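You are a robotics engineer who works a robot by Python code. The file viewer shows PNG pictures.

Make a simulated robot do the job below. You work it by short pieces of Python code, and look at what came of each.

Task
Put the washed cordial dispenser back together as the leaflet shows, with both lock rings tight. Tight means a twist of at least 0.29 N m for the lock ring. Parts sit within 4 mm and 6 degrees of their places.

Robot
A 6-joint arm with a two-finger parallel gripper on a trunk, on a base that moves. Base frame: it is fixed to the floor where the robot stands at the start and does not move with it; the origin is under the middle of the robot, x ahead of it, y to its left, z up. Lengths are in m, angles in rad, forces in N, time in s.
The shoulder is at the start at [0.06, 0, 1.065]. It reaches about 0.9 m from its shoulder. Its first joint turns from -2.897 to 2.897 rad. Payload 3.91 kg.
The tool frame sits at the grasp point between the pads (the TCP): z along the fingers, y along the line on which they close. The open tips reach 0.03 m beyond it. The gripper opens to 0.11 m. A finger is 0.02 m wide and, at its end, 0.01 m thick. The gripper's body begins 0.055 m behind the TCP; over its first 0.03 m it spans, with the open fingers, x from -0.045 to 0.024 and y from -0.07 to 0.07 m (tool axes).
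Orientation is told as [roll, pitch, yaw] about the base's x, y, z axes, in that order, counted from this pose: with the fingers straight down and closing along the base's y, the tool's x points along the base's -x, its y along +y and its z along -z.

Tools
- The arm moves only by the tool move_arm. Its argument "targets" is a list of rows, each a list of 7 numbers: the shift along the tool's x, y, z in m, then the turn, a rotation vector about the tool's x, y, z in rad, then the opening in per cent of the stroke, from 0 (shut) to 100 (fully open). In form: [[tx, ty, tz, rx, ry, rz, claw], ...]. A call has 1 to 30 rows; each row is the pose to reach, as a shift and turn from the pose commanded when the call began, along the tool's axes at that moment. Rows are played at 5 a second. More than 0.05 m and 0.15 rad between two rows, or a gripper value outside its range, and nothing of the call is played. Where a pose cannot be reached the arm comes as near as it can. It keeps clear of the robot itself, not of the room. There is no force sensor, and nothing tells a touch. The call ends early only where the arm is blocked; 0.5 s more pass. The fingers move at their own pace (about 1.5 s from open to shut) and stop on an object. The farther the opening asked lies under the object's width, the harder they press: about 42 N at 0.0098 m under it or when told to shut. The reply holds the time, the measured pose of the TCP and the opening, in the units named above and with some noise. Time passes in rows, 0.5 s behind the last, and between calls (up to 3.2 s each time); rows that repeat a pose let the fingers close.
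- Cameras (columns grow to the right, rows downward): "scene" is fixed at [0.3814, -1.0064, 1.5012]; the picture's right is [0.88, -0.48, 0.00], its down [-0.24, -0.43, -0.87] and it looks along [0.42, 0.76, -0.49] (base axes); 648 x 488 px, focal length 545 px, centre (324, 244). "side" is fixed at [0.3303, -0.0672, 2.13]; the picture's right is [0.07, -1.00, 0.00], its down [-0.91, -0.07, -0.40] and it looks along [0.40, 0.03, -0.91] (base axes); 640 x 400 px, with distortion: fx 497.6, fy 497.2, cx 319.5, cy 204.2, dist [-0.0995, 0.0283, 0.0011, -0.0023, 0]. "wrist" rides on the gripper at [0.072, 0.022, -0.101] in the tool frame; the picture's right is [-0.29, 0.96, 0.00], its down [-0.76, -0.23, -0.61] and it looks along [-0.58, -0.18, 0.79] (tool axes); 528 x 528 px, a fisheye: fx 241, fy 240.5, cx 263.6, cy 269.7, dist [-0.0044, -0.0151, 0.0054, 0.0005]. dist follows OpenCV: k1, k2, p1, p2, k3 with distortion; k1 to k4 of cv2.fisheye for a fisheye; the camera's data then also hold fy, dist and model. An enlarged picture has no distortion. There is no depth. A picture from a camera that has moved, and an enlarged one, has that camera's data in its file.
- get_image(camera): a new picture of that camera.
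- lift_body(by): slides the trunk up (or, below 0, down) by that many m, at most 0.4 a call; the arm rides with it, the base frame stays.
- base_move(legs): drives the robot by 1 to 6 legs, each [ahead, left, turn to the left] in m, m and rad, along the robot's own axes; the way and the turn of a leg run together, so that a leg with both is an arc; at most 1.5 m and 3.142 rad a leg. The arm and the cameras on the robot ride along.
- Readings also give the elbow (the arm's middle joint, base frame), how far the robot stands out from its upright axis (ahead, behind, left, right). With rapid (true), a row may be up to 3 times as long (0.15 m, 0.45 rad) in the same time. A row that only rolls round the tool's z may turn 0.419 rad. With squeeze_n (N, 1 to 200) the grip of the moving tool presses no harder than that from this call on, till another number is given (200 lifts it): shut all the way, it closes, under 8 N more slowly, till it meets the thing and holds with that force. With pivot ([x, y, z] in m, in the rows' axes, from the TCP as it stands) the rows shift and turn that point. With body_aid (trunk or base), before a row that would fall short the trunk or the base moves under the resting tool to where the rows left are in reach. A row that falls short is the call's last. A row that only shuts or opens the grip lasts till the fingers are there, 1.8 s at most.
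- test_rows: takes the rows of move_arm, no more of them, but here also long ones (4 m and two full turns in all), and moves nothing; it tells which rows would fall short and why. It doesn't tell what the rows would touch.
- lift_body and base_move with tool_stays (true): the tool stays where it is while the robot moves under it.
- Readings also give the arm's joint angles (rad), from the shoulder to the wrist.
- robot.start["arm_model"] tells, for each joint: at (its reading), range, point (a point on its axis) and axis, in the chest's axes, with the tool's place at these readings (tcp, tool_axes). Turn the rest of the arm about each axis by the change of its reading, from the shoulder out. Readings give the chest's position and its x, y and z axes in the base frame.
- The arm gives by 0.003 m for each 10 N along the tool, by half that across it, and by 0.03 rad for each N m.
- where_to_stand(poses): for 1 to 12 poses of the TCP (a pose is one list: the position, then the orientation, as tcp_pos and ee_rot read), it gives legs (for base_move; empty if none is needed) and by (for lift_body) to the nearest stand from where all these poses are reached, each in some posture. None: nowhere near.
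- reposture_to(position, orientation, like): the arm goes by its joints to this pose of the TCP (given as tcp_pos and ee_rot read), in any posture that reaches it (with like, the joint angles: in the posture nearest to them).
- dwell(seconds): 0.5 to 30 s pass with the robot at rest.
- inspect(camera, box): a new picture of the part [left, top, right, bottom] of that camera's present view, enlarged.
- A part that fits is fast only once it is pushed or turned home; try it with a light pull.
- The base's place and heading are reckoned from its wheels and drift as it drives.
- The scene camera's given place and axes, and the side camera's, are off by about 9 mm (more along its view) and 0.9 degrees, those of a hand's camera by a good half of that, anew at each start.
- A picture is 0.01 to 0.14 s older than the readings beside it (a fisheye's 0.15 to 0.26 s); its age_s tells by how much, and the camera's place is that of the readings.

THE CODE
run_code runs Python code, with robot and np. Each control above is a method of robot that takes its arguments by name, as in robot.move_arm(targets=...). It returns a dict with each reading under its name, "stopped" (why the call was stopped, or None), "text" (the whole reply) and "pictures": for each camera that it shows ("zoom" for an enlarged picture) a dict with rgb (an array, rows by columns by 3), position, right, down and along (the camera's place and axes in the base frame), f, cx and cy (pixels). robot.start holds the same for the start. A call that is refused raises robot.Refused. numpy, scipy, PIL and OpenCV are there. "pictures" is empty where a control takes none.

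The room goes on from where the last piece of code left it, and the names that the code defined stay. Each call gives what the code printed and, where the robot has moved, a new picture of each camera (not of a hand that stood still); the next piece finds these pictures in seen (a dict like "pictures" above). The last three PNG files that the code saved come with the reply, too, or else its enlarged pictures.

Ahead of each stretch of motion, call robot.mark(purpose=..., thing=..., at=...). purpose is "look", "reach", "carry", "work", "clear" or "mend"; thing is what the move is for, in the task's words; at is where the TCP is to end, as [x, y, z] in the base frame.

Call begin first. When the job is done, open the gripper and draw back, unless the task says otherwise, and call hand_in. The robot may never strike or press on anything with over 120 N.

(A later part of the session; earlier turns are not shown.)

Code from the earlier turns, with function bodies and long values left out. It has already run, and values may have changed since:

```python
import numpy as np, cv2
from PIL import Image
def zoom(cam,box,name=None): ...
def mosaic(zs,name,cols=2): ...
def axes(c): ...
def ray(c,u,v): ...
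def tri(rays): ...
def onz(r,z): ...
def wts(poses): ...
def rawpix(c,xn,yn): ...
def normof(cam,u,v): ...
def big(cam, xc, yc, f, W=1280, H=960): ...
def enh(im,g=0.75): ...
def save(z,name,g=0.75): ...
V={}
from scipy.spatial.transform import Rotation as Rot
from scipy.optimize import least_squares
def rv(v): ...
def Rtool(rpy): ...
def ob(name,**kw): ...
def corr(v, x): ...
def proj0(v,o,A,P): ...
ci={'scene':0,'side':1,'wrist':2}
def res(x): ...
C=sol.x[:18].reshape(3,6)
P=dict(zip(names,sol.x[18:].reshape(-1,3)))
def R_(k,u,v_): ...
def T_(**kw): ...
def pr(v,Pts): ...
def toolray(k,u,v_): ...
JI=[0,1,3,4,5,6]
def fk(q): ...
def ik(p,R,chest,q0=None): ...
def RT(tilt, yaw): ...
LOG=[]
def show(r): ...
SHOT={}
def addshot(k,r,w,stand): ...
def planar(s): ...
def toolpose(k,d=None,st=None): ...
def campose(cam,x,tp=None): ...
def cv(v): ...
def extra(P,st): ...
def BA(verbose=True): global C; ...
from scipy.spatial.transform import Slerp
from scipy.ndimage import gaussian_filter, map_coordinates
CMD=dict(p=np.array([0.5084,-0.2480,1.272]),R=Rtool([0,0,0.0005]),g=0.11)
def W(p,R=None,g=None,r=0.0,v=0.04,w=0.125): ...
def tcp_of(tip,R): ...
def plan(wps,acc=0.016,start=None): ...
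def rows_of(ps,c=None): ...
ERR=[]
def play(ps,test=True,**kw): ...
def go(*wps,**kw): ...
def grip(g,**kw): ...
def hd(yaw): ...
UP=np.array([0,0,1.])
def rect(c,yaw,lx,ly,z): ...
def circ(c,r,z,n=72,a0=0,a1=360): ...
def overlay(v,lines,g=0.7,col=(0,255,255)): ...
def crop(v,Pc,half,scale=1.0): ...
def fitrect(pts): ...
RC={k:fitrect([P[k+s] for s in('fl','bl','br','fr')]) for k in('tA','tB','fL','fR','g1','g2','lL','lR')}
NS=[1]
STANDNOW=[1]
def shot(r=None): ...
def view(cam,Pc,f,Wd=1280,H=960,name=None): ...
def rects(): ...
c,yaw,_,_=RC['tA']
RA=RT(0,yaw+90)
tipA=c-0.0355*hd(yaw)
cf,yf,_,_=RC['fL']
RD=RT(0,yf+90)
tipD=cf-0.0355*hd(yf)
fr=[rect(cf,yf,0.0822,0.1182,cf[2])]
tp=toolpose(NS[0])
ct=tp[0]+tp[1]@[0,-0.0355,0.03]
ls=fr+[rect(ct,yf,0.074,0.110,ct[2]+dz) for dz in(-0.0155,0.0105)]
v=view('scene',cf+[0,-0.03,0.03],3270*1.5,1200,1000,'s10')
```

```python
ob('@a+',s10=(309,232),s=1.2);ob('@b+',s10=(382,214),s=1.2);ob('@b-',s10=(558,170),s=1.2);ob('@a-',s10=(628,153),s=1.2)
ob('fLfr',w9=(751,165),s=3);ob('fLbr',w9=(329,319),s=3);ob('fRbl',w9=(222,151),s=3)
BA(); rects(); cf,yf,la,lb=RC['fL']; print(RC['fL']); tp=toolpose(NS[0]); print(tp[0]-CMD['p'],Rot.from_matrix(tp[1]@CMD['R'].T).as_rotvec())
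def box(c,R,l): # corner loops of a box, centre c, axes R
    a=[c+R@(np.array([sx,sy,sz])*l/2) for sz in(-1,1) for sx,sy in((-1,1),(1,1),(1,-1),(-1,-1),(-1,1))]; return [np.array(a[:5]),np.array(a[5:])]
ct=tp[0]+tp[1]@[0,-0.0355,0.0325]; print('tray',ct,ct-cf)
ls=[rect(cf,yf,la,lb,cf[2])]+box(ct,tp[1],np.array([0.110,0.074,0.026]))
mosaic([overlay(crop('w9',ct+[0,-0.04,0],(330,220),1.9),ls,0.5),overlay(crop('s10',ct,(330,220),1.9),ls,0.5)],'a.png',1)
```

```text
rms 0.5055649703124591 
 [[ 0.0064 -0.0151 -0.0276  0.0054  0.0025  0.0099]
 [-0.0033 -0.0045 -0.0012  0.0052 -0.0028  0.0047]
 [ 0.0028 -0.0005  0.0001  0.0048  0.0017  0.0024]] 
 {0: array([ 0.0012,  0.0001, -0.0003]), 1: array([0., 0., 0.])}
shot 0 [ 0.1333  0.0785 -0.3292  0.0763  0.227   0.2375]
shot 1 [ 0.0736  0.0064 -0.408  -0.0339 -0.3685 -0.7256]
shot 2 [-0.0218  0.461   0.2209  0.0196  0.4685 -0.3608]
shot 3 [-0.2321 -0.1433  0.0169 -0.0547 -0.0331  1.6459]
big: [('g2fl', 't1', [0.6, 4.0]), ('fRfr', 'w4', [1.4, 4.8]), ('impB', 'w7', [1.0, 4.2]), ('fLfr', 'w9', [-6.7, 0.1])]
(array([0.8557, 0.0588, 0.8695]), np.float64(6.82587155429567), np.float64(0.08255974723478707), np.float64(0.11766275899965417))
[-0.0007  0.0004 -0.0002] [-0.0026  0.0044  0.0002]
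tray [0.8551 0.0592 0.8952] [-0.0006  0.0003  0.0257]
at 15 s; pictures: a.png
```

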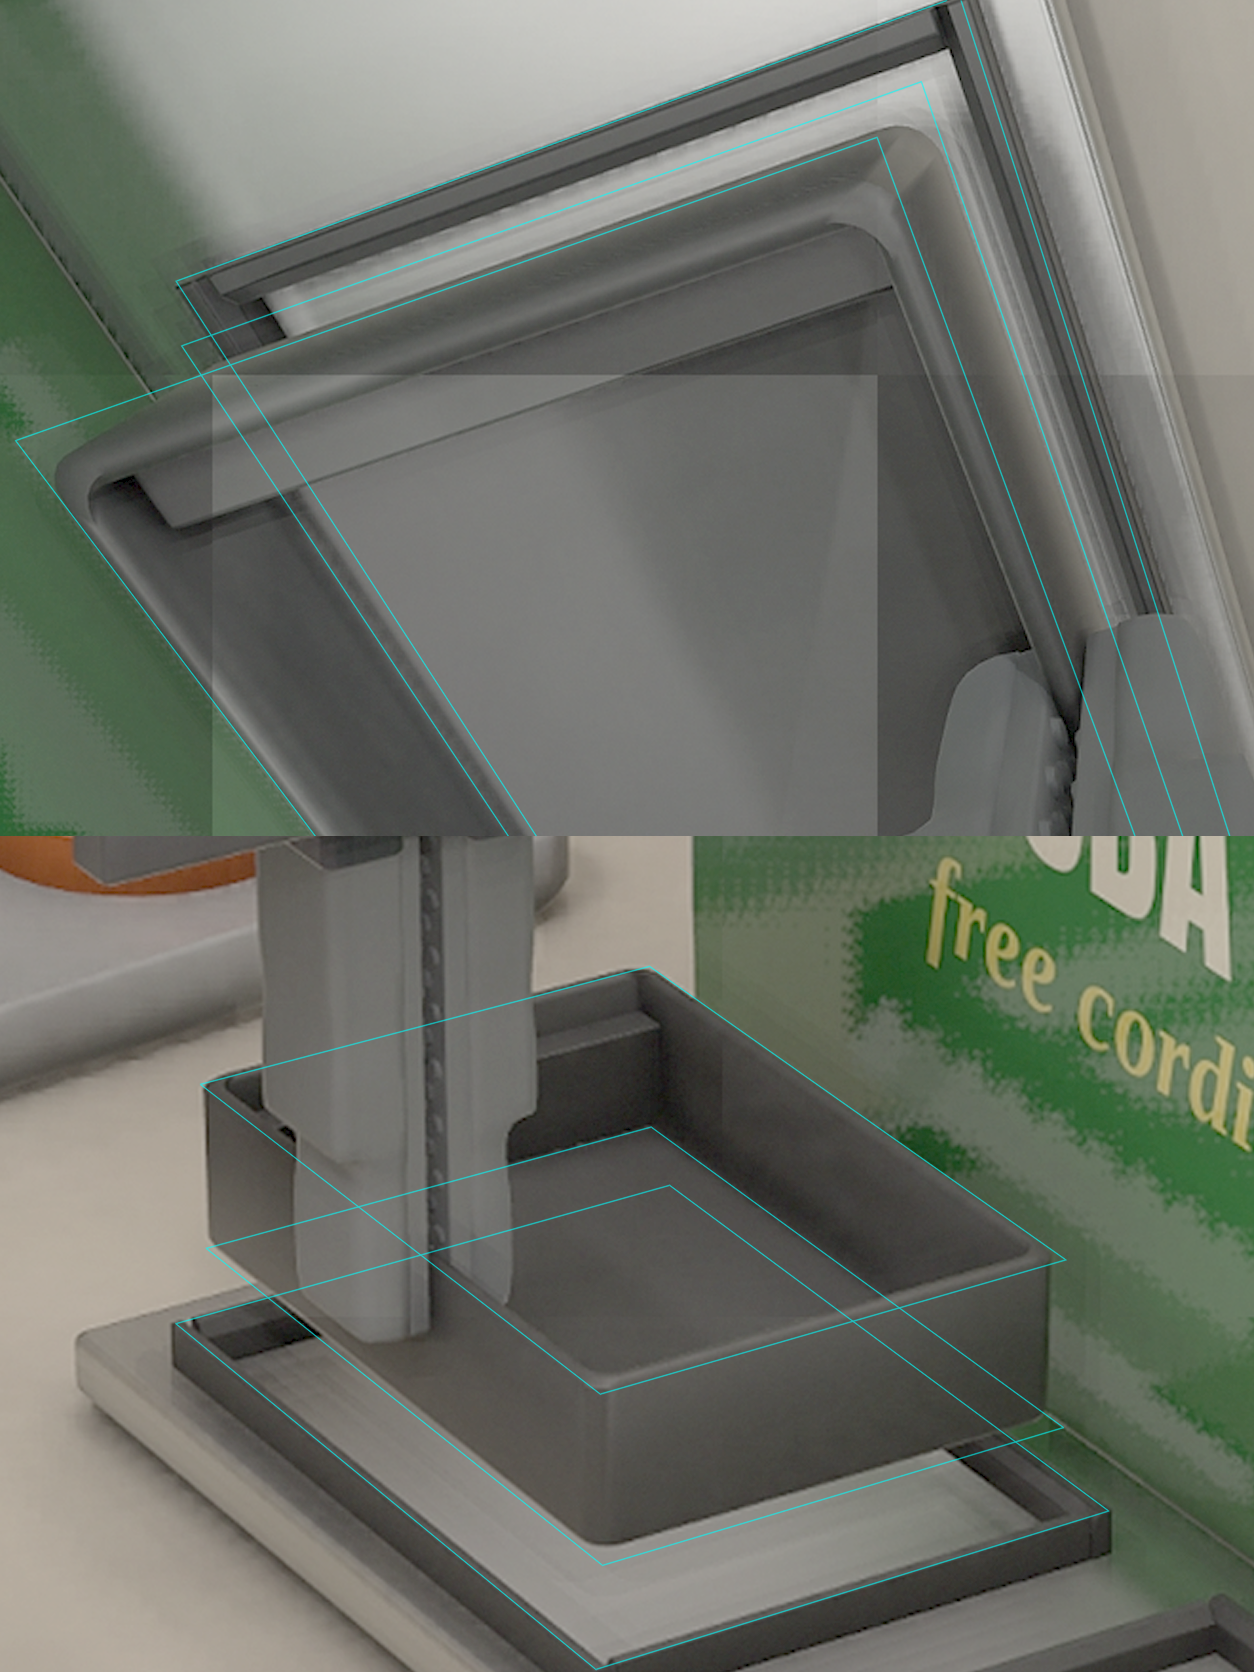

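```python
def shot(usecmd=True):
    w=robot.get_image(camera='wrist')['pictures']['wrist']; NS[0]+=1; p1,p2=addshot(NS[0],LOG[-1],w,STANDNOW[0])
    if usecmd: SHOT[NS[0]]['p']=0.6*CMD['p']+0.2*p1+0.2*p2
    SHOT[NS[0]]['cmd']=(CMD['p'].copy(),CMD['R'].copy()); return NS[0]
SHOT[3]['p']=0.6*CMD['p']+0.4*SHOT[3]['p']; SHOT[3]['d'][:]=0
r=go(W(CMD['p']+[0.0002,-0.0002,-0.0208],v=0.008))
assert ERR[-1][2]<3
robot.mark(purpose='clear',thing='drip tray',at=(CMD['p']+0.06*UP).tolist())
grip(0.022)
c,yaw,_,_=RC['tB']; RB=RT(15,yaw); tipB=c-0.0355*hd(yaw+90); tipB[2]=0.8675
robot.mark(purpose='reach',thing='drip tray',at=tcp_of(tipB,RB).tolist())
go(W(CMD['p']+0.10*UP-0.01*hd(7),r=0.06),W(tcp_of(tipB,RB)+0.11*UP,RB,r=0.06),W(tcp_of(tipB,RB)+0.045*UP,RB))
shot(); ls=[rect(c,yaw,0.110,0.074,z) for z in(0.8535,0.8795)]
v=view('wrist',c+[-0.02,-0.03,0],700,1200,900,'w10'); Image.fromarray(overlay(v,ls)).save('a.png')
v=view('scene',cf+[0,-0.03,0.0],3270,640,480); v2=view('side',cf+[0,-0.03,0.0],2980*1.3,640,480); mosaic([enh(v['rgb']),enh(v2['rgb'])],'b.png')
```

```text
n 3 t 15.9 tcp [0.821, 0.0532, 0.9072] err mm [ 0.1 -1.2  0. ] mrad [-1.  3.  1.] open 0.0018 q [-0.24  1.14  1.03  0.    0.98 -1.45] chest z 1.1472
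n 1 t 16.6 tcp [0.8201, 0.0531, 0.9071] err mm [-0.8 -1.3 -0.1] mrad [-1.  3.  1.] open 0.0219 q [-0.24  1.14  1.03 -0.    0.98 -1.45] chest z 1.1471
n 17 t 20.4 tcp [0.7762, 0.4212, 0.9393] err mm [-1.2 -0.7 -2.2] mrad [-0.  3.  3.] open 0.0219 q [-0.8   1.39  0.4  -0.1   1.11  0.39] chest z 1.1462
at 20 s; pictures: scene, wrist, side, a.png, b.png
```

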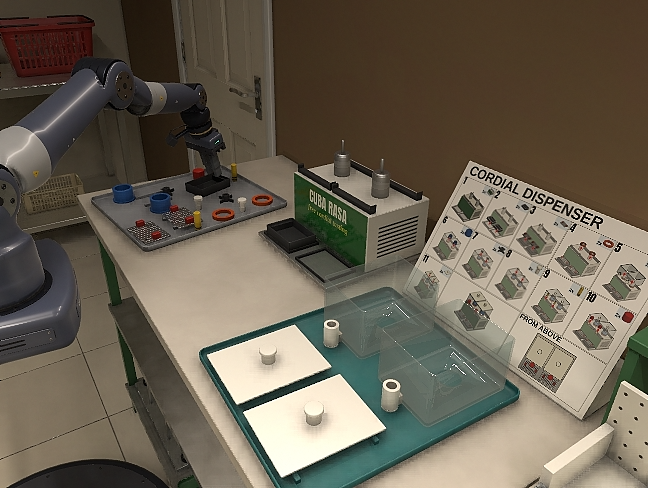

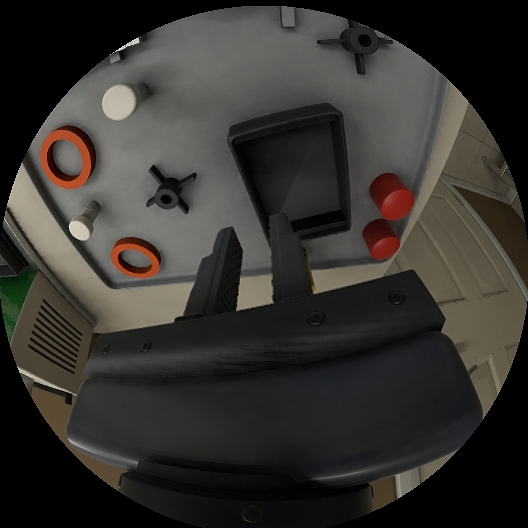

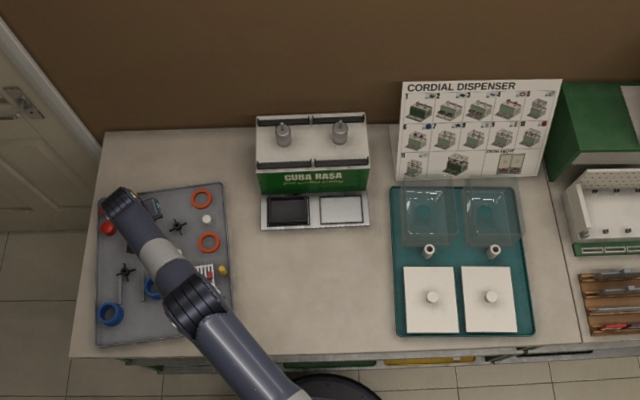

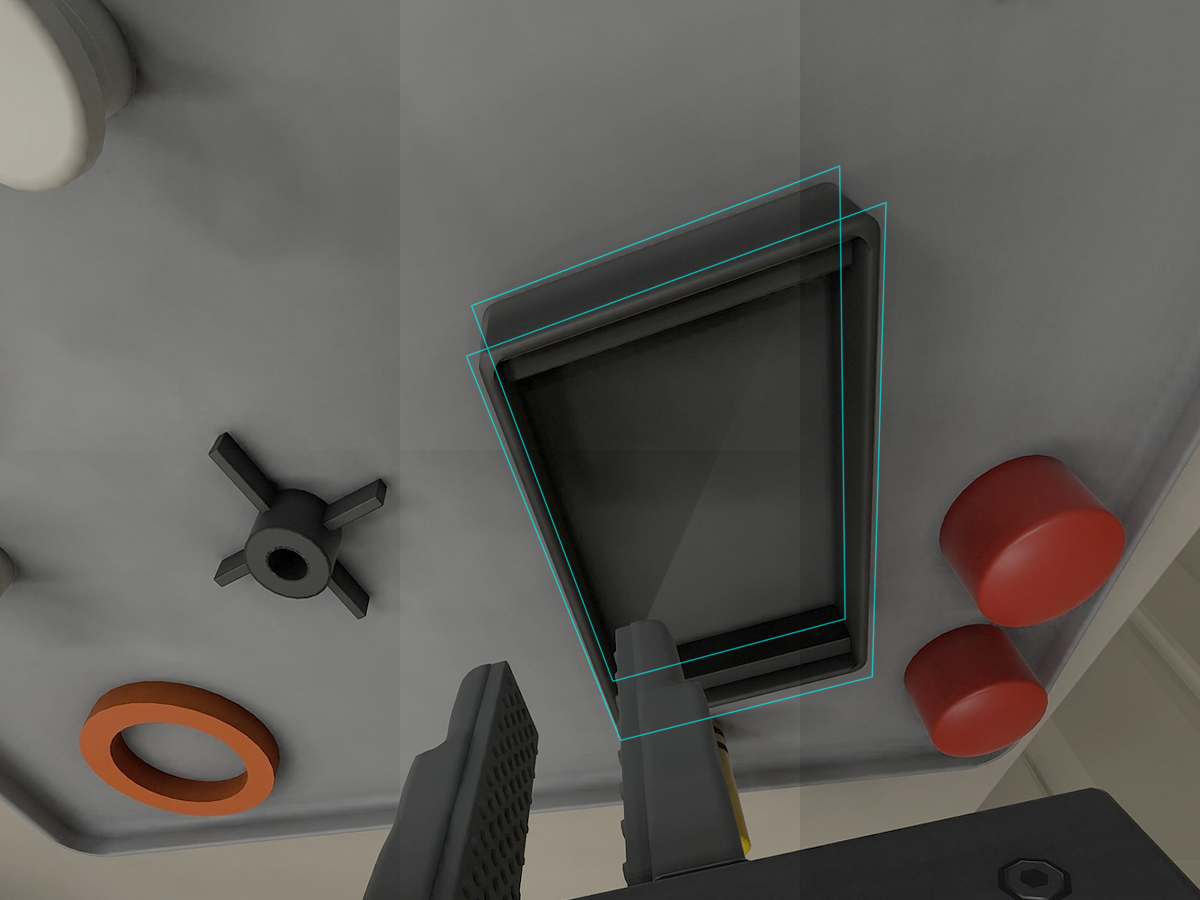

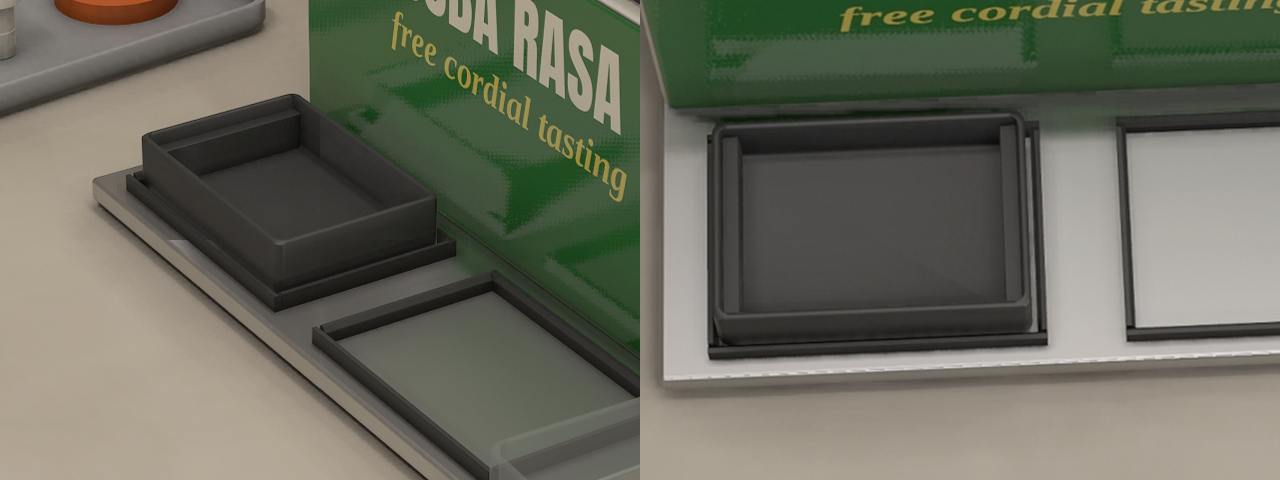

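```python
ob('impB',w10=(288,564)); BA(False); rects(); print(SHOT[4]['d'])
c,yaw,_,_=RC['tB']; RB=RT(15,yaw); tipB=c-0.0353*hd(yaw+90); tipB[2]=0.868
go(W(tcp_of(tipB,RB)+[0.0005,0.0003,0.0005],RB,v=0.025)); grip(0)
cf,yf,la,lb=RC['fR']; print(RC['fR']); RD=RT(15,yf-90); tipD=cf-0.0353*hd(yf); tipD[2]=0.862+0.0147
robot.mark(purpose='carry',thing='drip tray',at=tcp_of(tipD,RD).tolist())
go(W(CMD['p']+0.075*UP-0.01*hd(40),r=0.05),W([0.765,0.15,0.975],RT(15,-55),r=0.1),W(tcp_of(tipD,RD)+0.07*UP-0.008*hd(yf),RD,r=0.05),W(tcp_of(tipD,RD)+0.02*UP,RD,v=0.03))
shot(); tp=toolpose(NS[0]); Rrel=tp[1]@RD.T@rv([0,0,np.radians(yf)])
ct=tp[0]+0.03*tp[1][:,2]+Rrel@[0.0353,0,-0.0017]; print(ct-cf)
ls=[rect(cf,yf,la,lb,cf[2])]+box(ct,Rrel,np.array([0.0735,0.108,0.026]))
v=view('wrist',cf+[-0.005,0.02,0.02],900,1200,800,'w11'); v2=view('scene',cf+[0,0,0.05],3270*1.5,1200,900,'s11'); Image.fromarray(overlay(v,ls,0.5)).save('a.png'); Image.fromarray(overlay(v2,ls,0.5)).save('b.png')
```

```text
[-0.0002 -0.0001  0.0001  0.0005 -0.0005  0.0005]
n 4 t 21.6 tcp [0.7774, 0.4227, 0.8969] err mm [-0.4 -0.5 -0.6] mrad [2. 2. 3.] open 0.0219 q [-0.8   1.47  0.37 -0.1   1.06  0.4 ] chest z 1.1462
n 1 t 22.3 tcp [0.7772, 0.4236, 0.8963] err mm [-0.6  0.4 -1.2] mrad [1. 4. 3.] open 0.0015 q [-0.8   1.47  0.36 -0.1   1.07  0.39] chest z 1.1462
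(array([ 0.8738, -0.0854,  0.8691]), np.float64(6.999291642459485), np.float64(0.08230494796370683), np.float64(0.11821334710608214))
n 23 t 27.2 tcp [0.8368, -0.083, 0.9247] err mm [-1. -1. -1.] mrad [-6.  5.  6.] open 0.0015 q [-0.1   1.11  1.06 -0.32  1.    1.72] chest z 1.1464
[-0.0005 -0.0004  0.0254]
at 27 s; pictures: scene, wrist, side, a.png, b.png
```

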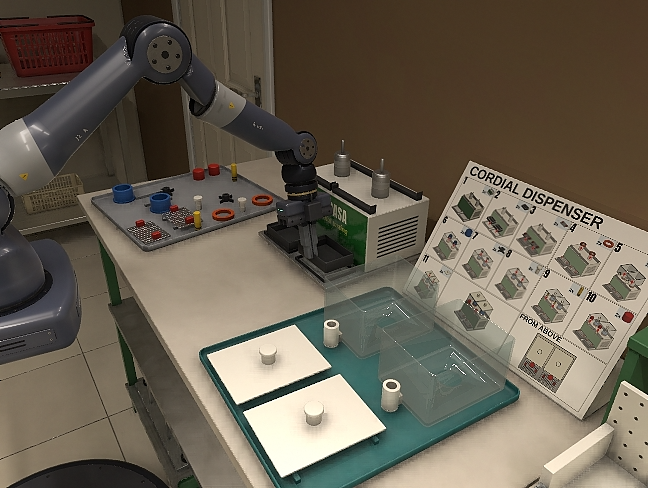

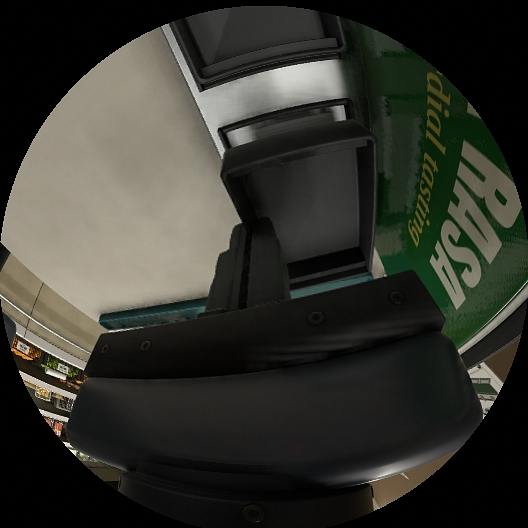

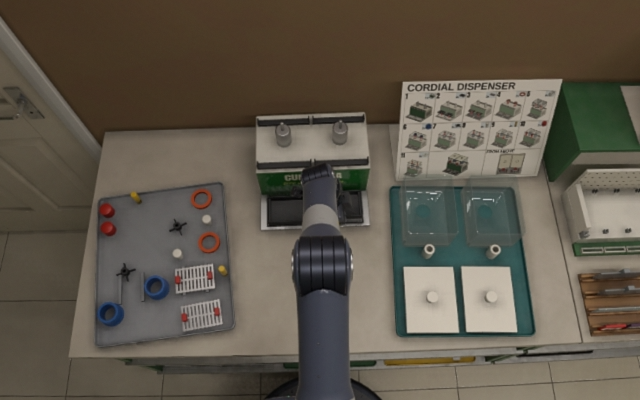

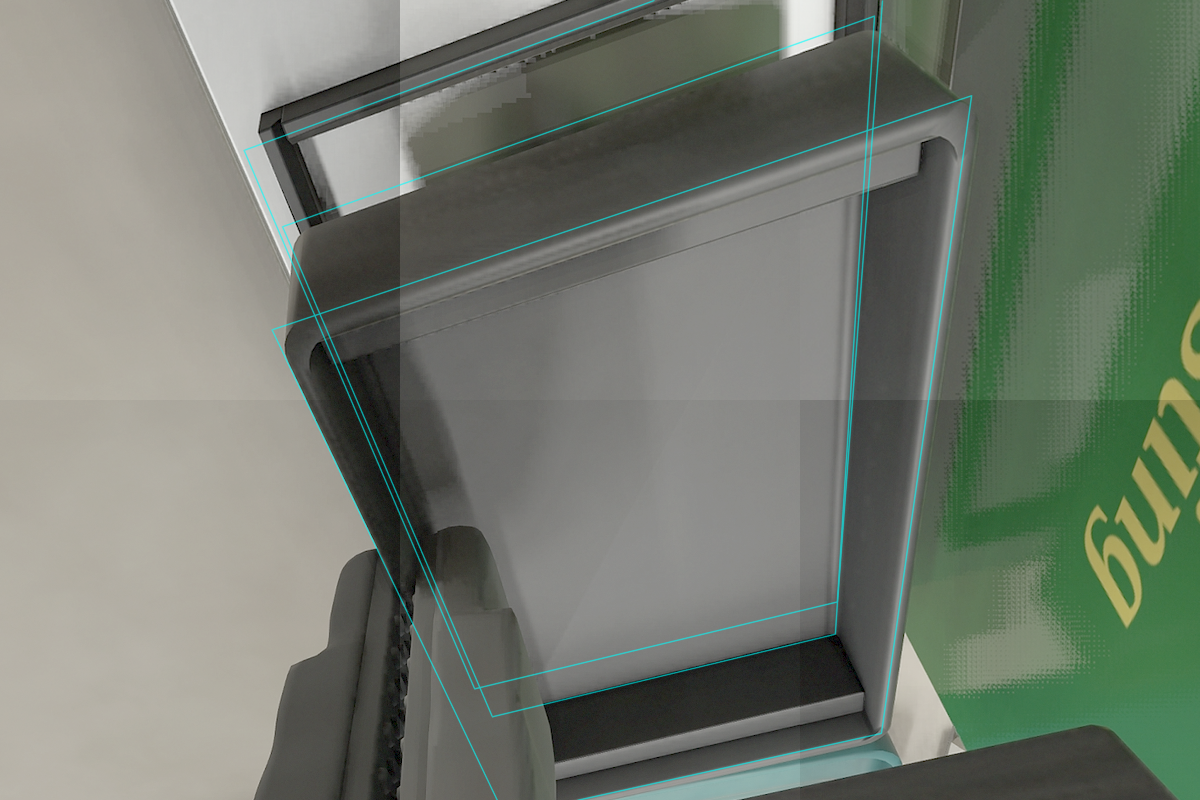

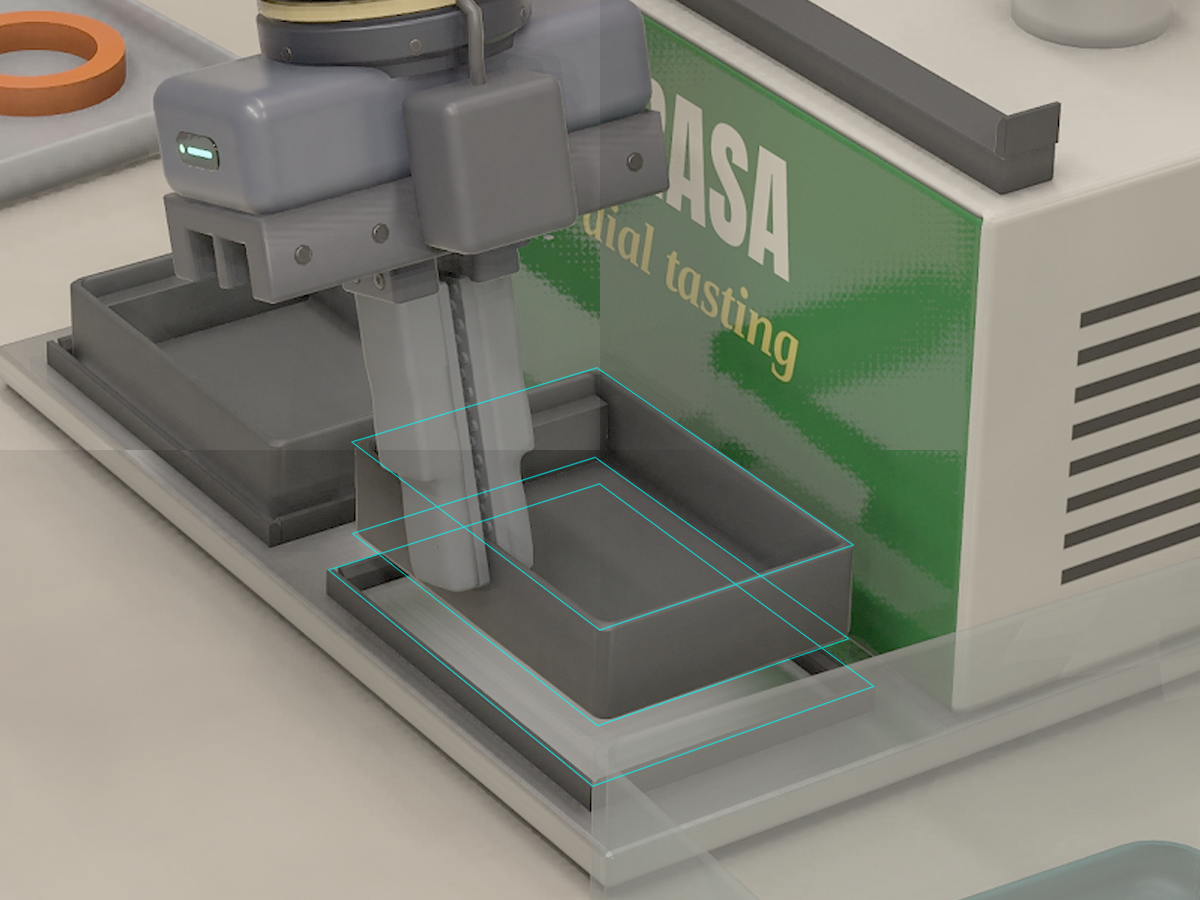

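```python
_extra0=extra
def extra(P,st):
    r=_extra0(P,st); mx=np.array([-1,1,1])
    for a_,b_ in (('@c-','@a-'),('@d-','@b-'),('@c+','@a+'),('@d+','@b+')):
        if a_ in P: r+=list((P[a_]*mx-P[b_])/0.0001)
    return r
for a_,b_ in (('@c-','@a-'),('@d-','@b-'),('@c+','@a+'),('@d+','@b+')): P[a_]=P[b_]*[-1,1,1]
ob('@c-',s11=(303,254),s=1.2);ob('@d-',s11=(379,233),s=1.2);ob('@c+',s11=(634,161),s=1.2); ob('fRfl',w11=(259,131),s=3)
v=view('wrist',cf+[0.0,0.075,0.0],700,1200,700,'w12'); save(v,'b.png',0.5)
BA(); rects(); cf,yf,la,lb=RC['fR']
tp=toolpose(NS[0]); Rrel=tp[1]@RD.T@rv([0,0,np.radians(yf)]); print(tp[0]-CMD['p'],Rot.from_matrix(tp[1]@CMD['R'].T).as_rotvec())
ct=tp[0]+0.03*tp[1][:,2]+Rrel@[0.0353,0,-0.0017]; print(ct-cf)
ls=[rect(cf,yf,la,lb,cf[2]),rect(*RC['fL'],0.869)]+box(ct,Rrel,np.array([0.0735,0.108,0.026]))
mosaic([overlay('w12',ls,0.5),overlay(crop('s11',ct,(330,200),1.8),ls,0.5)],'b.png',1)
```

```text
rms 0.5095398831203808 
 [[ 0.0064 -0.0158 -0.0281  0.0065  0.0026  0.0097]
 [-0.0031 -0.0046 -0.0021  0.0046 -0.0029  0.0039]
 [ 0.0024 -0.     -0.0005  0.0048  0.0017  0.0027]] 
 {0: array([ 0.0009,  0.    , -0.    ]), 1: array([0., 0., 0.])}
shot 0 [ 0.1256  0.109  -0.3968  0.0654  0.308   0.1552]
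shot 1 [ 0.2172  0.3462 -0.1915  0.1127 -0.2522 -0.7899]
shot 2 [ 0.0204  0.5488  0.314  -0.0822  0.9468 -0.733 ]
shot 3 [-0.0833 -0.1795  0.0795 -0.073   0.3487  0.3893]
shot 4 [-0.1609 -0.1224  0.0798  0.5488 -0.3038  0.4668]
shot 5 [-0.0099  0.0267  0.2128 -0.6257 -0.2604  0.1587]
big: [('g2fl', 't1', [0.7, 4.0]), ('fLfr', 't2', [0.3, 4.1]), ('fRfr', 'w4', [1.6, 4.7]), ('impB', 'w7', [1.2, 4.0]), ('fLfr', 'w9', [-6.7, 0.9])]
[-0.001  -0.0007 -0.0001] [-0.0059  0.0043  0.0059]
[-0.0018 -0.0013  0.0261]
at 27 s; pictures: b.png
```

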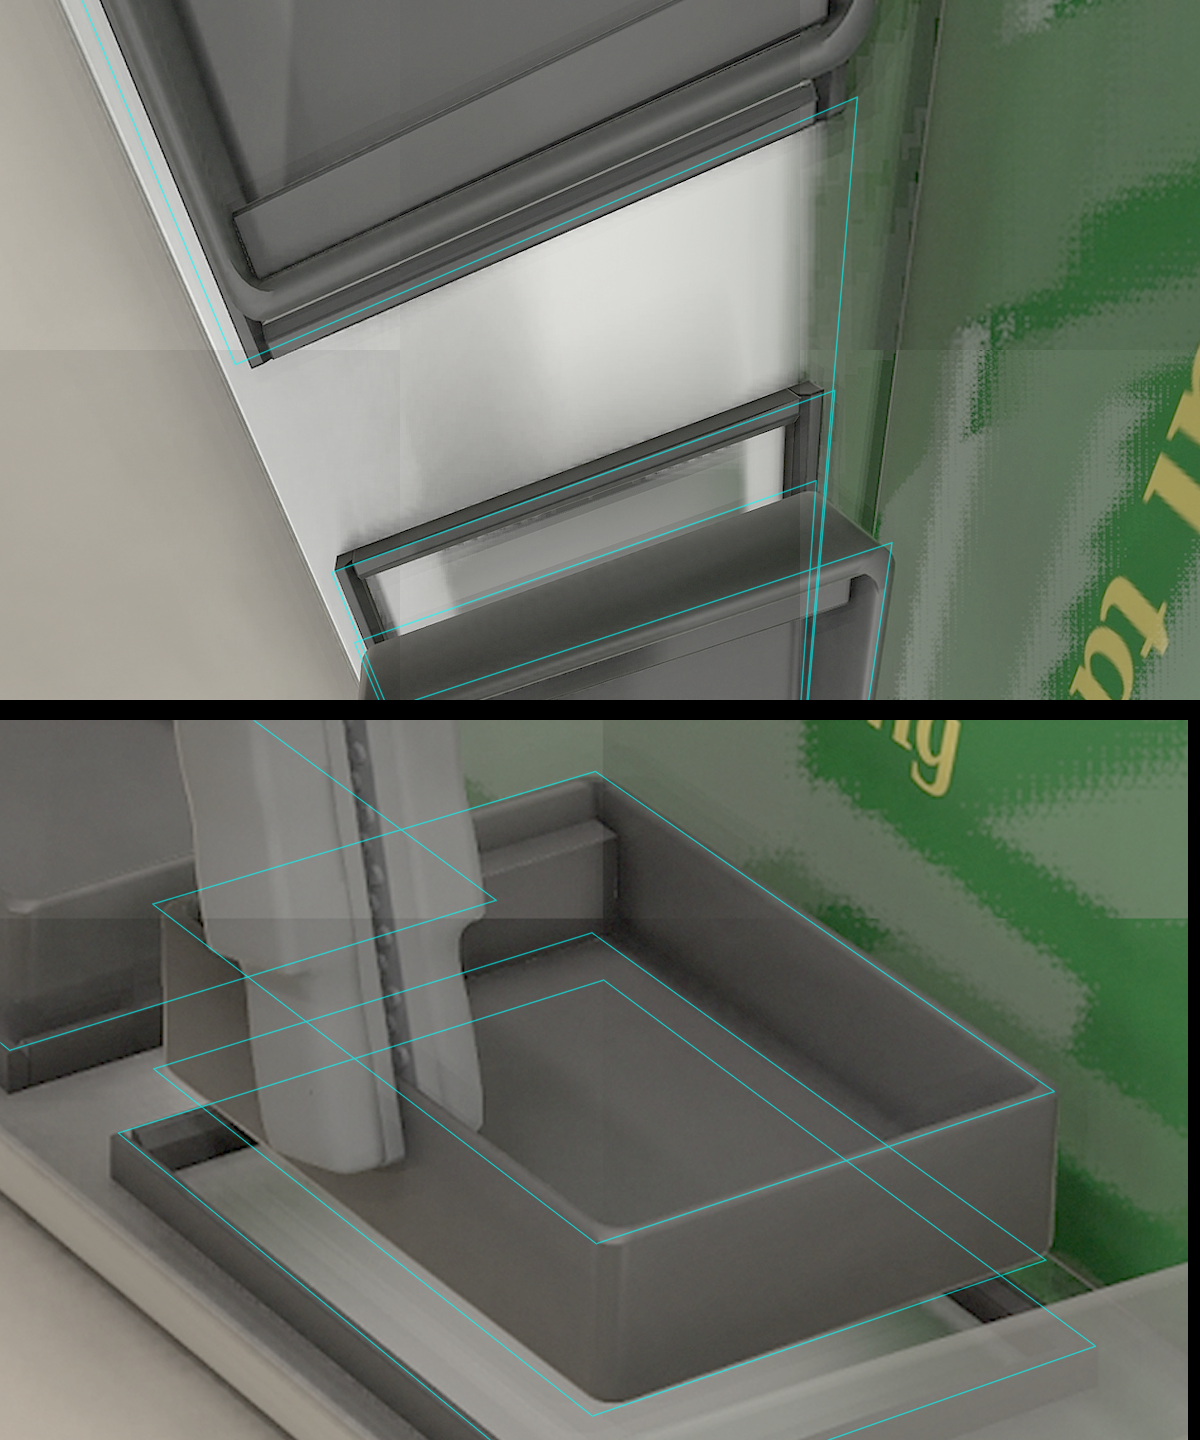

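```python
go(W(CMD['p']+[0.001,0.0013,-0.008],r=0.004,v=0.008),W(CMD['p']+[0.001,0.0013,-0.0208],v=0.008))
assert ERR[-1][2]<3
robot.mark(purpose='clear',thing='drip tray',at=(CMD['p']+0.06*UP).tolist())
grip(0.022)
kn={'g1':[T_(t1=(696,846),s1=(349,447))[0],T_(t1=(895,806),s1=(446,518))[0]],'g2':[T_(t1=(658,616),s1=(554,360))[0],T_(t1=(853,588),s1=(646,427))[0]]}
for k in kn: print(k,kn[k],np.linalg.norm(kn[k][0]-kn[k][1]),RC[k])
c,yaw,_,_=RC['g2']; RG=RT(10,yaw); tipG=c.copy(); tipG[2]=c[2]+0.005
robot.mark(purpose='reach',thing='grate',at=tcp_of(tipG,RG).tolist())
go(W(CMD['p']+0.085*UP-0.015*hd(7),r=0.05),W([0.74,0.08,1.01],RT(12,-25),0.11,r=0.1),W(tcp_of(tipG,RG)+0.09*UP,RG,0.11,r=0.04),W(tcp_of(tipG,RG)+0.05*UP,RG,0.11))
shot(); ls=[rect(c,yaw,0.066,0.1016,c[2])]+[circ(P['pisN'],0.008,P['pisN'][2])]
v=view('wrist',c+[-0.02,0,0],700,1300,900,'w13'); Image.fromarray(overlay(v,ls)).save('a.png')
V['s12']=view('scene',[0.865,-0.03,0.88],3270*1.3,1000,640); V['t8']=view('side',[0.865,-0.015,0.88],2980*1.3,1000,450); mosaic([enh(V['s12']['rgb'],0.55),enh(V['t8']['rgb'],0.55)],'b.png',1)
```

```text
n 3 t 28.3 tcp [0.8376, -0.0822, 0.9061] err mm [-1.2 -1.5  1.2] mrad [5. 2. 1.] open 0.0015 q [-0.1   1.14  1.04 -0.32  0.97  1.73] chest z 1.1465
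n 1 t 28.9 tcp [0.8376, -0.0829, 0.9047] err mm [-1.2 -2.2 -0.2] mrad [3. 3. 1.] open 0.0219 q [-0.1   1.15  1.04 -0.32  0.97  1.73] chest z 1.1464
g1 [array([0.5453, 0.2928, 0.871 ]), array([0.5682, 0.2124, 0.8708])] 0.0836102894863922 (array([0.5565, 0.2531, 0.8563]), np.float64(15.448170049384919), np.float64(0.06607318306958734), np.float64(0.10105451087428771))
g2 [array([0.6397, 0.3252, 0.8786]), array([0.6585, 0.2438, 0.8785])] 0.0836249473105297 (array([0.6488, 0.285 , 0.8641]), np.float64(13.17679199389858), np.float64(0.06636616881668118), np.float64(0.10144635027125895))
n 19 t 33.0 tcp [0.6432, 0.2851, 0.9483] err mm [-0.6  1.3 -0.4] mrad [-8. -0.  1.] open 0.1098 q [-0.8   0.91  1.37 -0.15  0.72  0.68] chest z 1.147
at 33 s; pictures: scene, wrist, side, a.png, b.png
```

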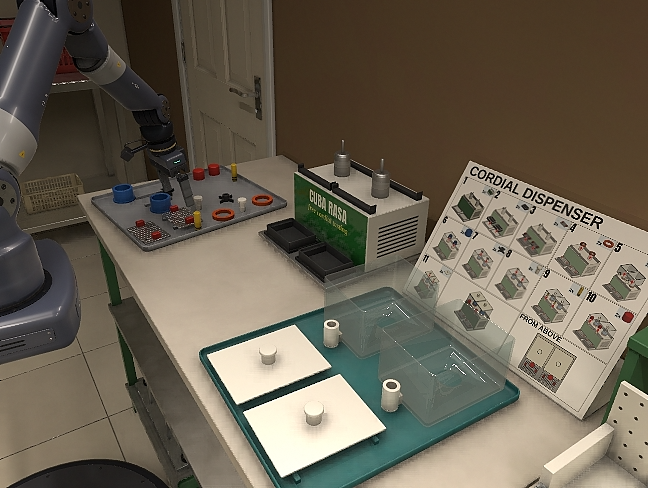

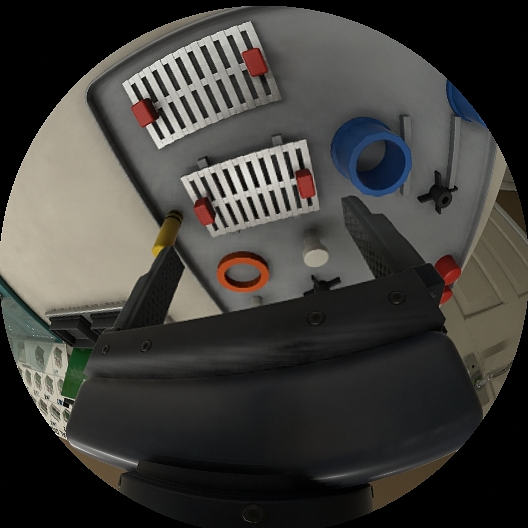

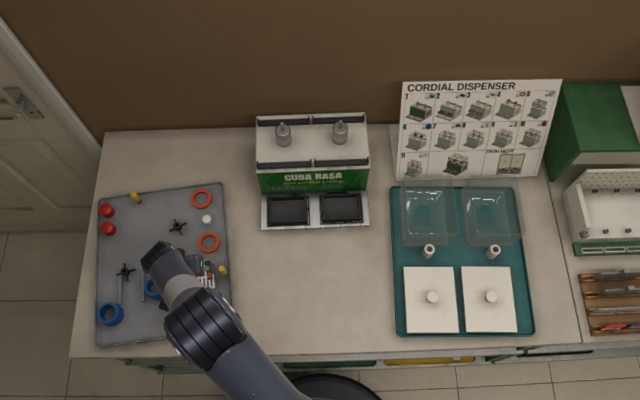

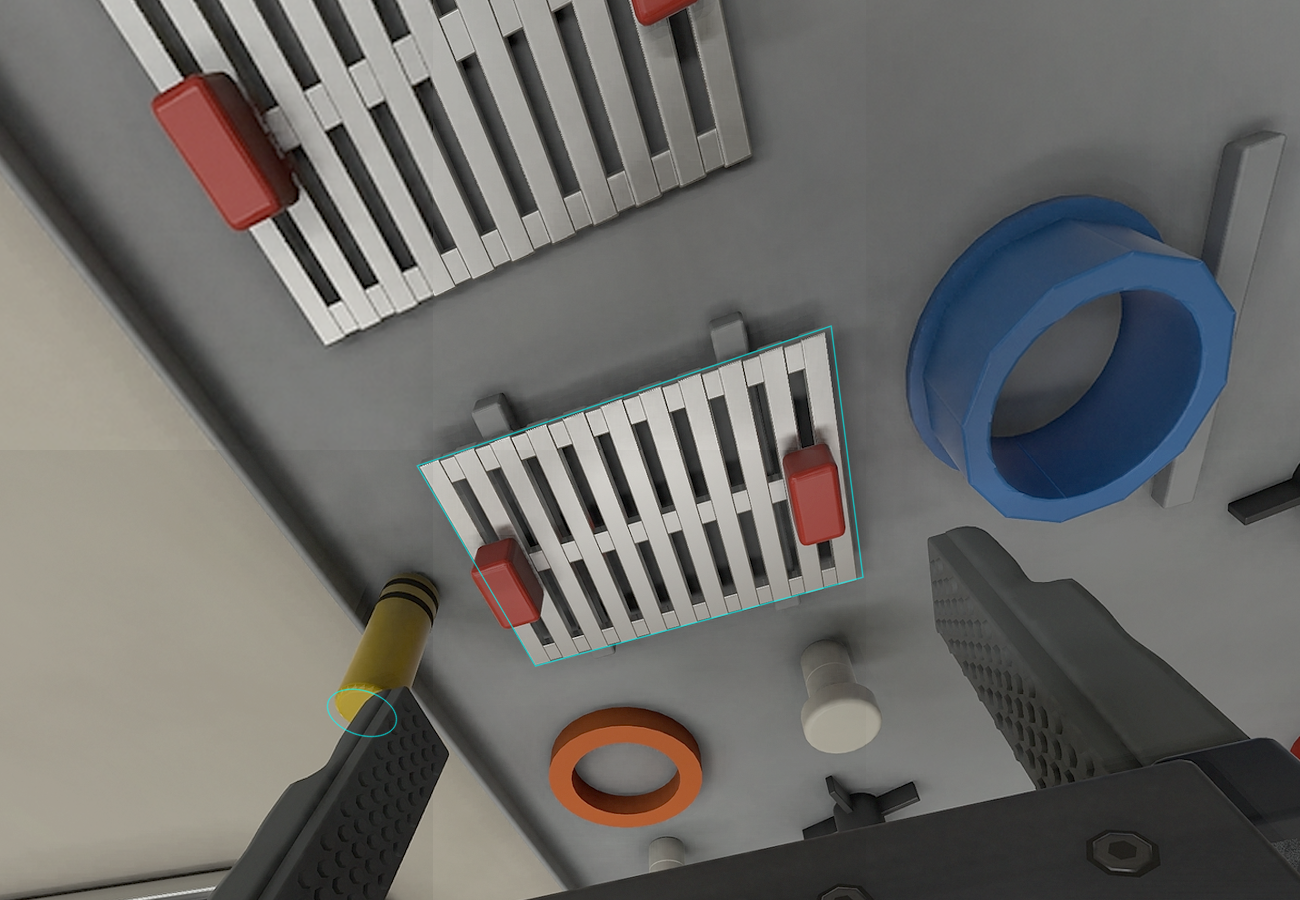

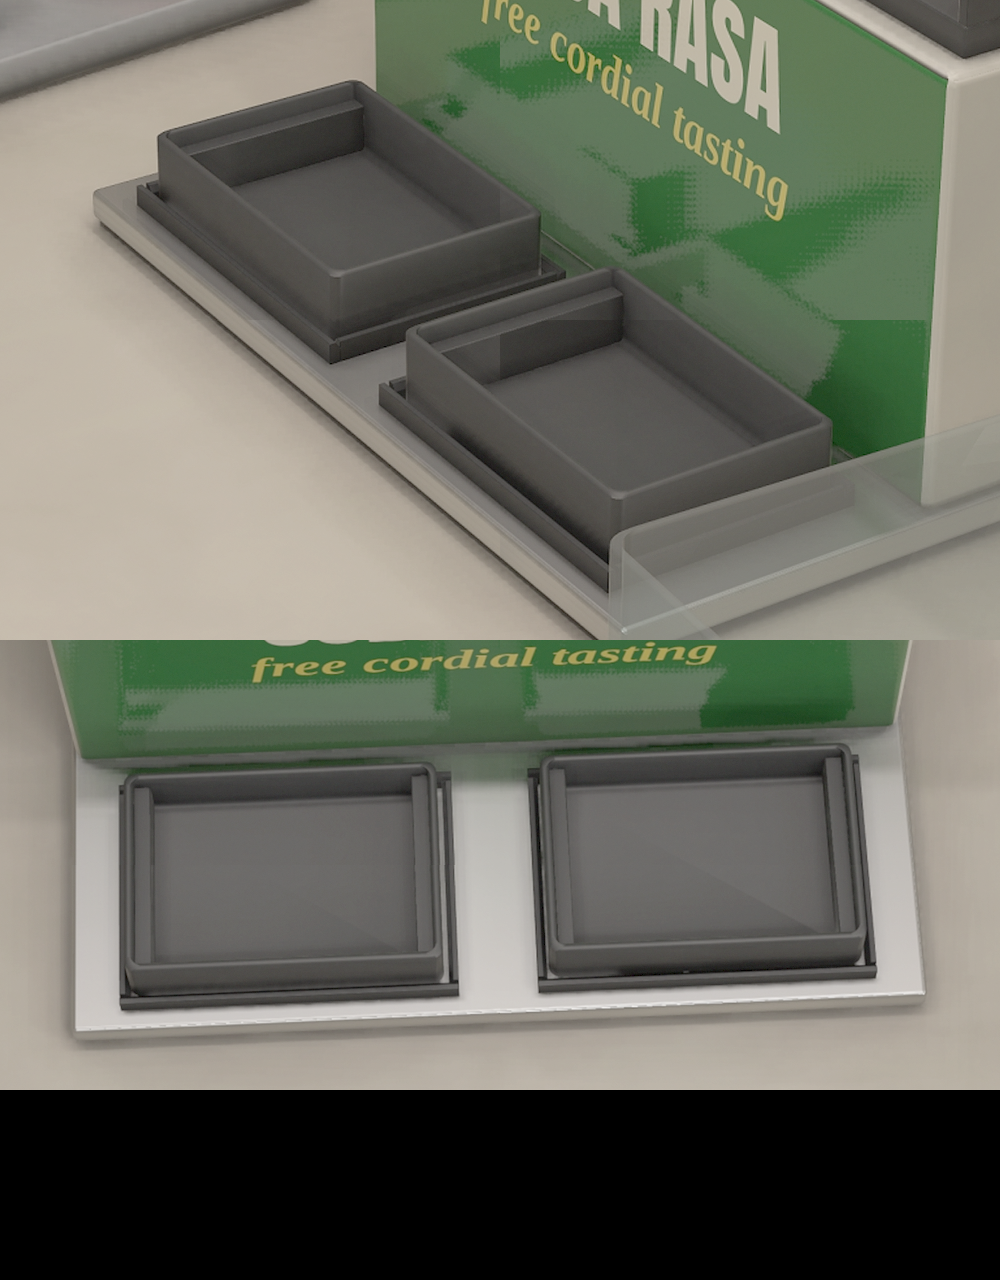

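```python
def seg(a,b,n=20,t0=0.08,t1=0.92):
    a=np.array(a,float); b=np.array(b,float); t=np.linspace(t0,t1,n)[:,None]; p=a+t*(b-a); return np.stack([p,p+1e-4*(b-a)/np.linalg.norm(b-a)],1)
def basis(ax,c,o):
    ax=ax/np.linalg.norm(ax); e1=(o-c)-ax*((o-c)@ax); d=np.linalg.norm(e1); e1/=d; return e1,np.cross(ax,e1),d
def arc(v,c,r,a0=0,a1=360,n=40,ax=UP):   # angle 0 faces the camera
    c=np.array(c,float); e1,e2,d=basis(ax,c,v['position']); t=np.radians(np.linspace(a0,a1,n))[:,None]
    return np.stack([c+r*(np.cos(t+k)*e1+np.sin(t+k)*e2) for k in(0,0.005)],1)
def sil(v,c,r,h0,h1,n=12,ax=UP,sides=(1,-1)):
    c=np.array(c,float); e1,e2,d=basis(ax,c,v['position']); t=np.arccos(r/d)
    return np.concatenate([seg(c+r*(np.cos(t)*e1+s*np.sin(t)*e2)+h0*ax,c+r*(np.cos(t)*e1+s*np.sin(t)*e2)+h1*ax,n,0,1) for s in sides])
def efit(model,x0,views,sig,ws=(0.002,0.001,0.0006,0.0005),thr=1.2,blur=1.0,quiet=False):
    # model(x,v,key)->(N,2,3); ws: search half widths in m
    x0=np.array(x0,float); x=x0.copy(); sig=np.array(sig,float); vs={k:cv(V[k]) for k in views}
    ims={k:gaussian_filter(enh(v['rgb'],0.6).astype(np.float32),(blur,blur,0)) for k,v in vs.items()}
    for w in ws:
        M={}
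        for k,v in vs.items():
            s=model(x,v,k); a=pr(v,s[:,0]); t=pr(v,s[:,1])-a; t/=np.linalg.norm(t,axis=1,keepdims=True); nn=np.stack([-t[:,1],t[:,0]],1)
            mpp=np.median((s[:,0]-v['position'])@v['along'])/v['f']; wp=max(w/mpp,2.0); o=np.linspace(-wp-1,wp+1,int(8*wp)+9)
            prof=0
            for dt in(-1.5,0,1.5):
                q=a[:,None]+o[None,:,None]*nn[:,None]+dt*t[:,None]-0.5
                prof=prof+np.stack([map_coordinates(ims[k][...,c_],[q[...,1],q[...,0]],order=1,mode='nearest') for c_ in range(3)],-1)/3
            g=gaussian_filter(np.linalg.norm(np.gradient(prof,o,axis=1),axis=2),(0,2)); gw=g*np.exp(-0.5*(o/(1.3*wp))**2)
            pk=np.zeros_like(g,bool); pk[:,1:-1]=(g[:,1:-1]>=g[:,:-2])&(g[:,1:-1]>=g[:,2:]); i=np.argmax(gw*pk,1); st=g[np.arange(len(a)),i]
            ok=(st>thr)&pk[np.arange(len(a)),i]&(a[:,0]>3)&(a[:,1]>3)&(a[:,0]<v['rgb'].shape[1]-3)&(a[:,1]<v['rgb'].shape[0]-3)
            M[k]=(a+o[i][:,None]*nn,nn,ok,max(0.6,0.00012/mpp),mpp)
        def f(x):
            return np.concatenate([(((pr(vs[k],model(x,vs[k],k)[:,0])-M[k][0])*M[k][1]).sum(1)/M[k][3])[M[k][2]] for k in vs]+[(x-x0)/sig])
        x=least_squares(f,x,loss='cauchy' if w<0.0011 else 'soft_l1',x_scale=np.minimum(sig,0.001)).x
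    outs=[]
    for k,v in vs.items():
        a=pr(v,model(x,v,k)[:,0]); m,nn,ok,_,mpp=M[k]; e=((a-m)*nn).sum(1)*mpp*1000
        if not quiet: print(' ',k,'n',ok.sum(),'/',len(ok),'med|e| mm %.2f'%np.median(np.abs(e[ok])))
        lo=np.maximum(a.min(0)-30,0); hi=np.minimum(a.max(0)+30,v['rgb'].shape[1::-1]); lo=lo.astype(int); hi=hi.astype(int); sc=min(600/(hi-lo).max(),4)
        im=cv2.resize(enh(v['rgb'][lo[1]:hi[1],lo[0]:hi[0]],0.6),None,fx=sc,fy=sc,interpolation=cv2.INTER_CUBIC)
        for p_,good in zip((a-lo)*sc-0.5,ok&(np.abs(e)<0.35)): cv2.circle(im,tuple(np.round(p_*16).astype(int).tolist()),20,(0,255,255) if good else (255,0,255),-1,cv2.LINE_AA,4)
        outs.append(im)
    efit.ims=outs; return x
ob('g2fr',w13=(418,466));ob('g2fl',w13=(829,328));ob('g2bl',w13=(861,576));ob('g2br',w13=(537,665));ob('g1br',w13=(327,345));ob('g1bl',w13=(750,156));ob('sealA',w13=(626,777),s=2);ob('capA',w13=(840,725),s=3)
BA(); rects()
LL=T_(t8=(149,148),s12=(362,108)); LR=T_(t8=(565,129),s12=(623,297)); print(LL,LR)
zl=(LL[0][2]+LR[0][2])/2
for a_,b_ in (((149,148),(412,136)),((565,129),(824,118))):
    a_=onz(R_('t8',*a_),zl); b_=onz(R_('t8',*b_),zl); print(a_,b_,(a_+b_)/2,np.linalg.norm(a_-b_),np.degrees(np.arctan2(*(a_-b_)[1::-1]))-90)
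print([onz(R_('w12',*uv),zl) for uv in((233,215),(259,278),(829,22))])
zz=SHOT[5]['cmd'][0][2]-0.9047+zl; print([onz(R_('w11',*uv),zz) for uv in((919,176),(921,141),(863,692),(864,710),(345,362))])
def traym(x,v,k):
    q=rect(x[:2],x[2],x[3],x[4],x[5])
    if k[0]=='t': return np.concatenate([seg(q[0],q[1]),seg(q[1],q[2]),seg(q[2],q[3]),seg(q[3],q[4])])
    return np.concatenate([seg(q[0],q[1]),seg(q[1],q[2]),seg(q[2],q[3]),seg(q[3],q[4])])
TR={}; ims=[]
for k in 'LR':
    c,yw,_,_=RC['f'+k]; TR[k]=efit(traym,[c[0],c[1]+(0.001 if k=='L' else 0),yw,0.068,0.103,0.8875],['t8','s12'],[.002,.002,1,.001,.001,.001],ws=(0.0012,0.0008,0.0005),thr=0.8); print(TR[k],c); ims+=efit.ims
mosaic(ims,'a.png')
```

```text
rms 0.5572635030784532 
 [[ 0.0062 -0.0153 -0.0283  0.0061  0.0024  0.0096]
 [-0.003  -0.0039 -0.002   0.0039 -0.0028  0.004 ]
 [ 0.0021 -0.0004 -0.0005  0.0048  0.0017  0.0025]] 
 {0: array([ 0.001 ,  0.0001, -0.0001]), 1: array([0., 0., 0.])}
shot 1 [ 0.1139  0.3241 -0.2176  0.1916 -0.1926 -0.9806]
shot 2 [-0.0028  0.4359  0.4756  0.1484  0.8179 -1.0591]
shot 3 [-0.0437 -0.1479  0.1042  0.0219  0.2359  0.1916]
shot 4 [-0.1622 -0.1293  0.0851  0.6174 -0.2917  0.4972]
shot 5 [ 0.0072  0.0191  0.2205 -0.5648 -0.4294  0.0088]
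shot 6 [ 0.1063  0.0296 -0.1688 -0.7911  0.1312  1.4321]
big: [('g2fl', 't1', [0.3, 3.1]), ('fLfr', 't2', [0.4, 4.2]), ('fRfr', 'w4', [1.6, 4.6]), ('impB', 'w7', [1.2, 4.0]), ('g2bl', 'w8', [4.6, -0.7]), ('fLfr', 'w9', [-6.8, 0.9])]
(array([0.8845, 0.1108, 0.881 ]), [np.float64(0.00023990569482362594), np.float64(0.00023990569482369955)]) (array([ 0.9031, -0.0352,  0.881 ]), [np.float64(0.00011832636830681279), np.float64(0.00011832636830672838)])
[0.8847 0.1107 0.881 ] [0.8964 0.0185 0.881 ] [0.8906 0.0646 0.881 ] 0.09291611671657794 7.223383090194218
[ 0.9032 -0.0352  0.881 ] [ 0.9144 -0.1263  0.881 ] [ 0.9088 -0.0807  0.881 ] 0.09181205521894276 7.025101414275511
[array([0.83  , 0.0093, 0.881 ]), array([0.8309, 0.0042, 0.881 ]), array([0.8956, 0.0118, 0.881 ])]
[array([ 0.9015, -0.037 ,  0.902 ]), array([ 0.9008, -0.0335,  0.902 ]), array([ 0.9135, -0.1289,  0.902 ]), array([ 0.9148, -0.1348,  0.902 ]), array([ 0.8356, -0.0457,  0.902 ])]
  t8 n 73 / 80 med|e| mm 0.07
  s12 n 80 / 80 med|e| mm 0.09
[0.8566 0.0608 6.9926 0.0695 0.1042 0.887 ] [0.8565 0.0595 0.8685]
  t8 n 75 / 80 med|e| mm 0.08
  s12 n 67 / 80 med|e| mm 0.08
[ 0.8745 -0.0843  6.9585  0.07    0.1036  0.8873] [ 0.8746 -0.0851  0.8685]
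at 33 s; pictures: a.png
```

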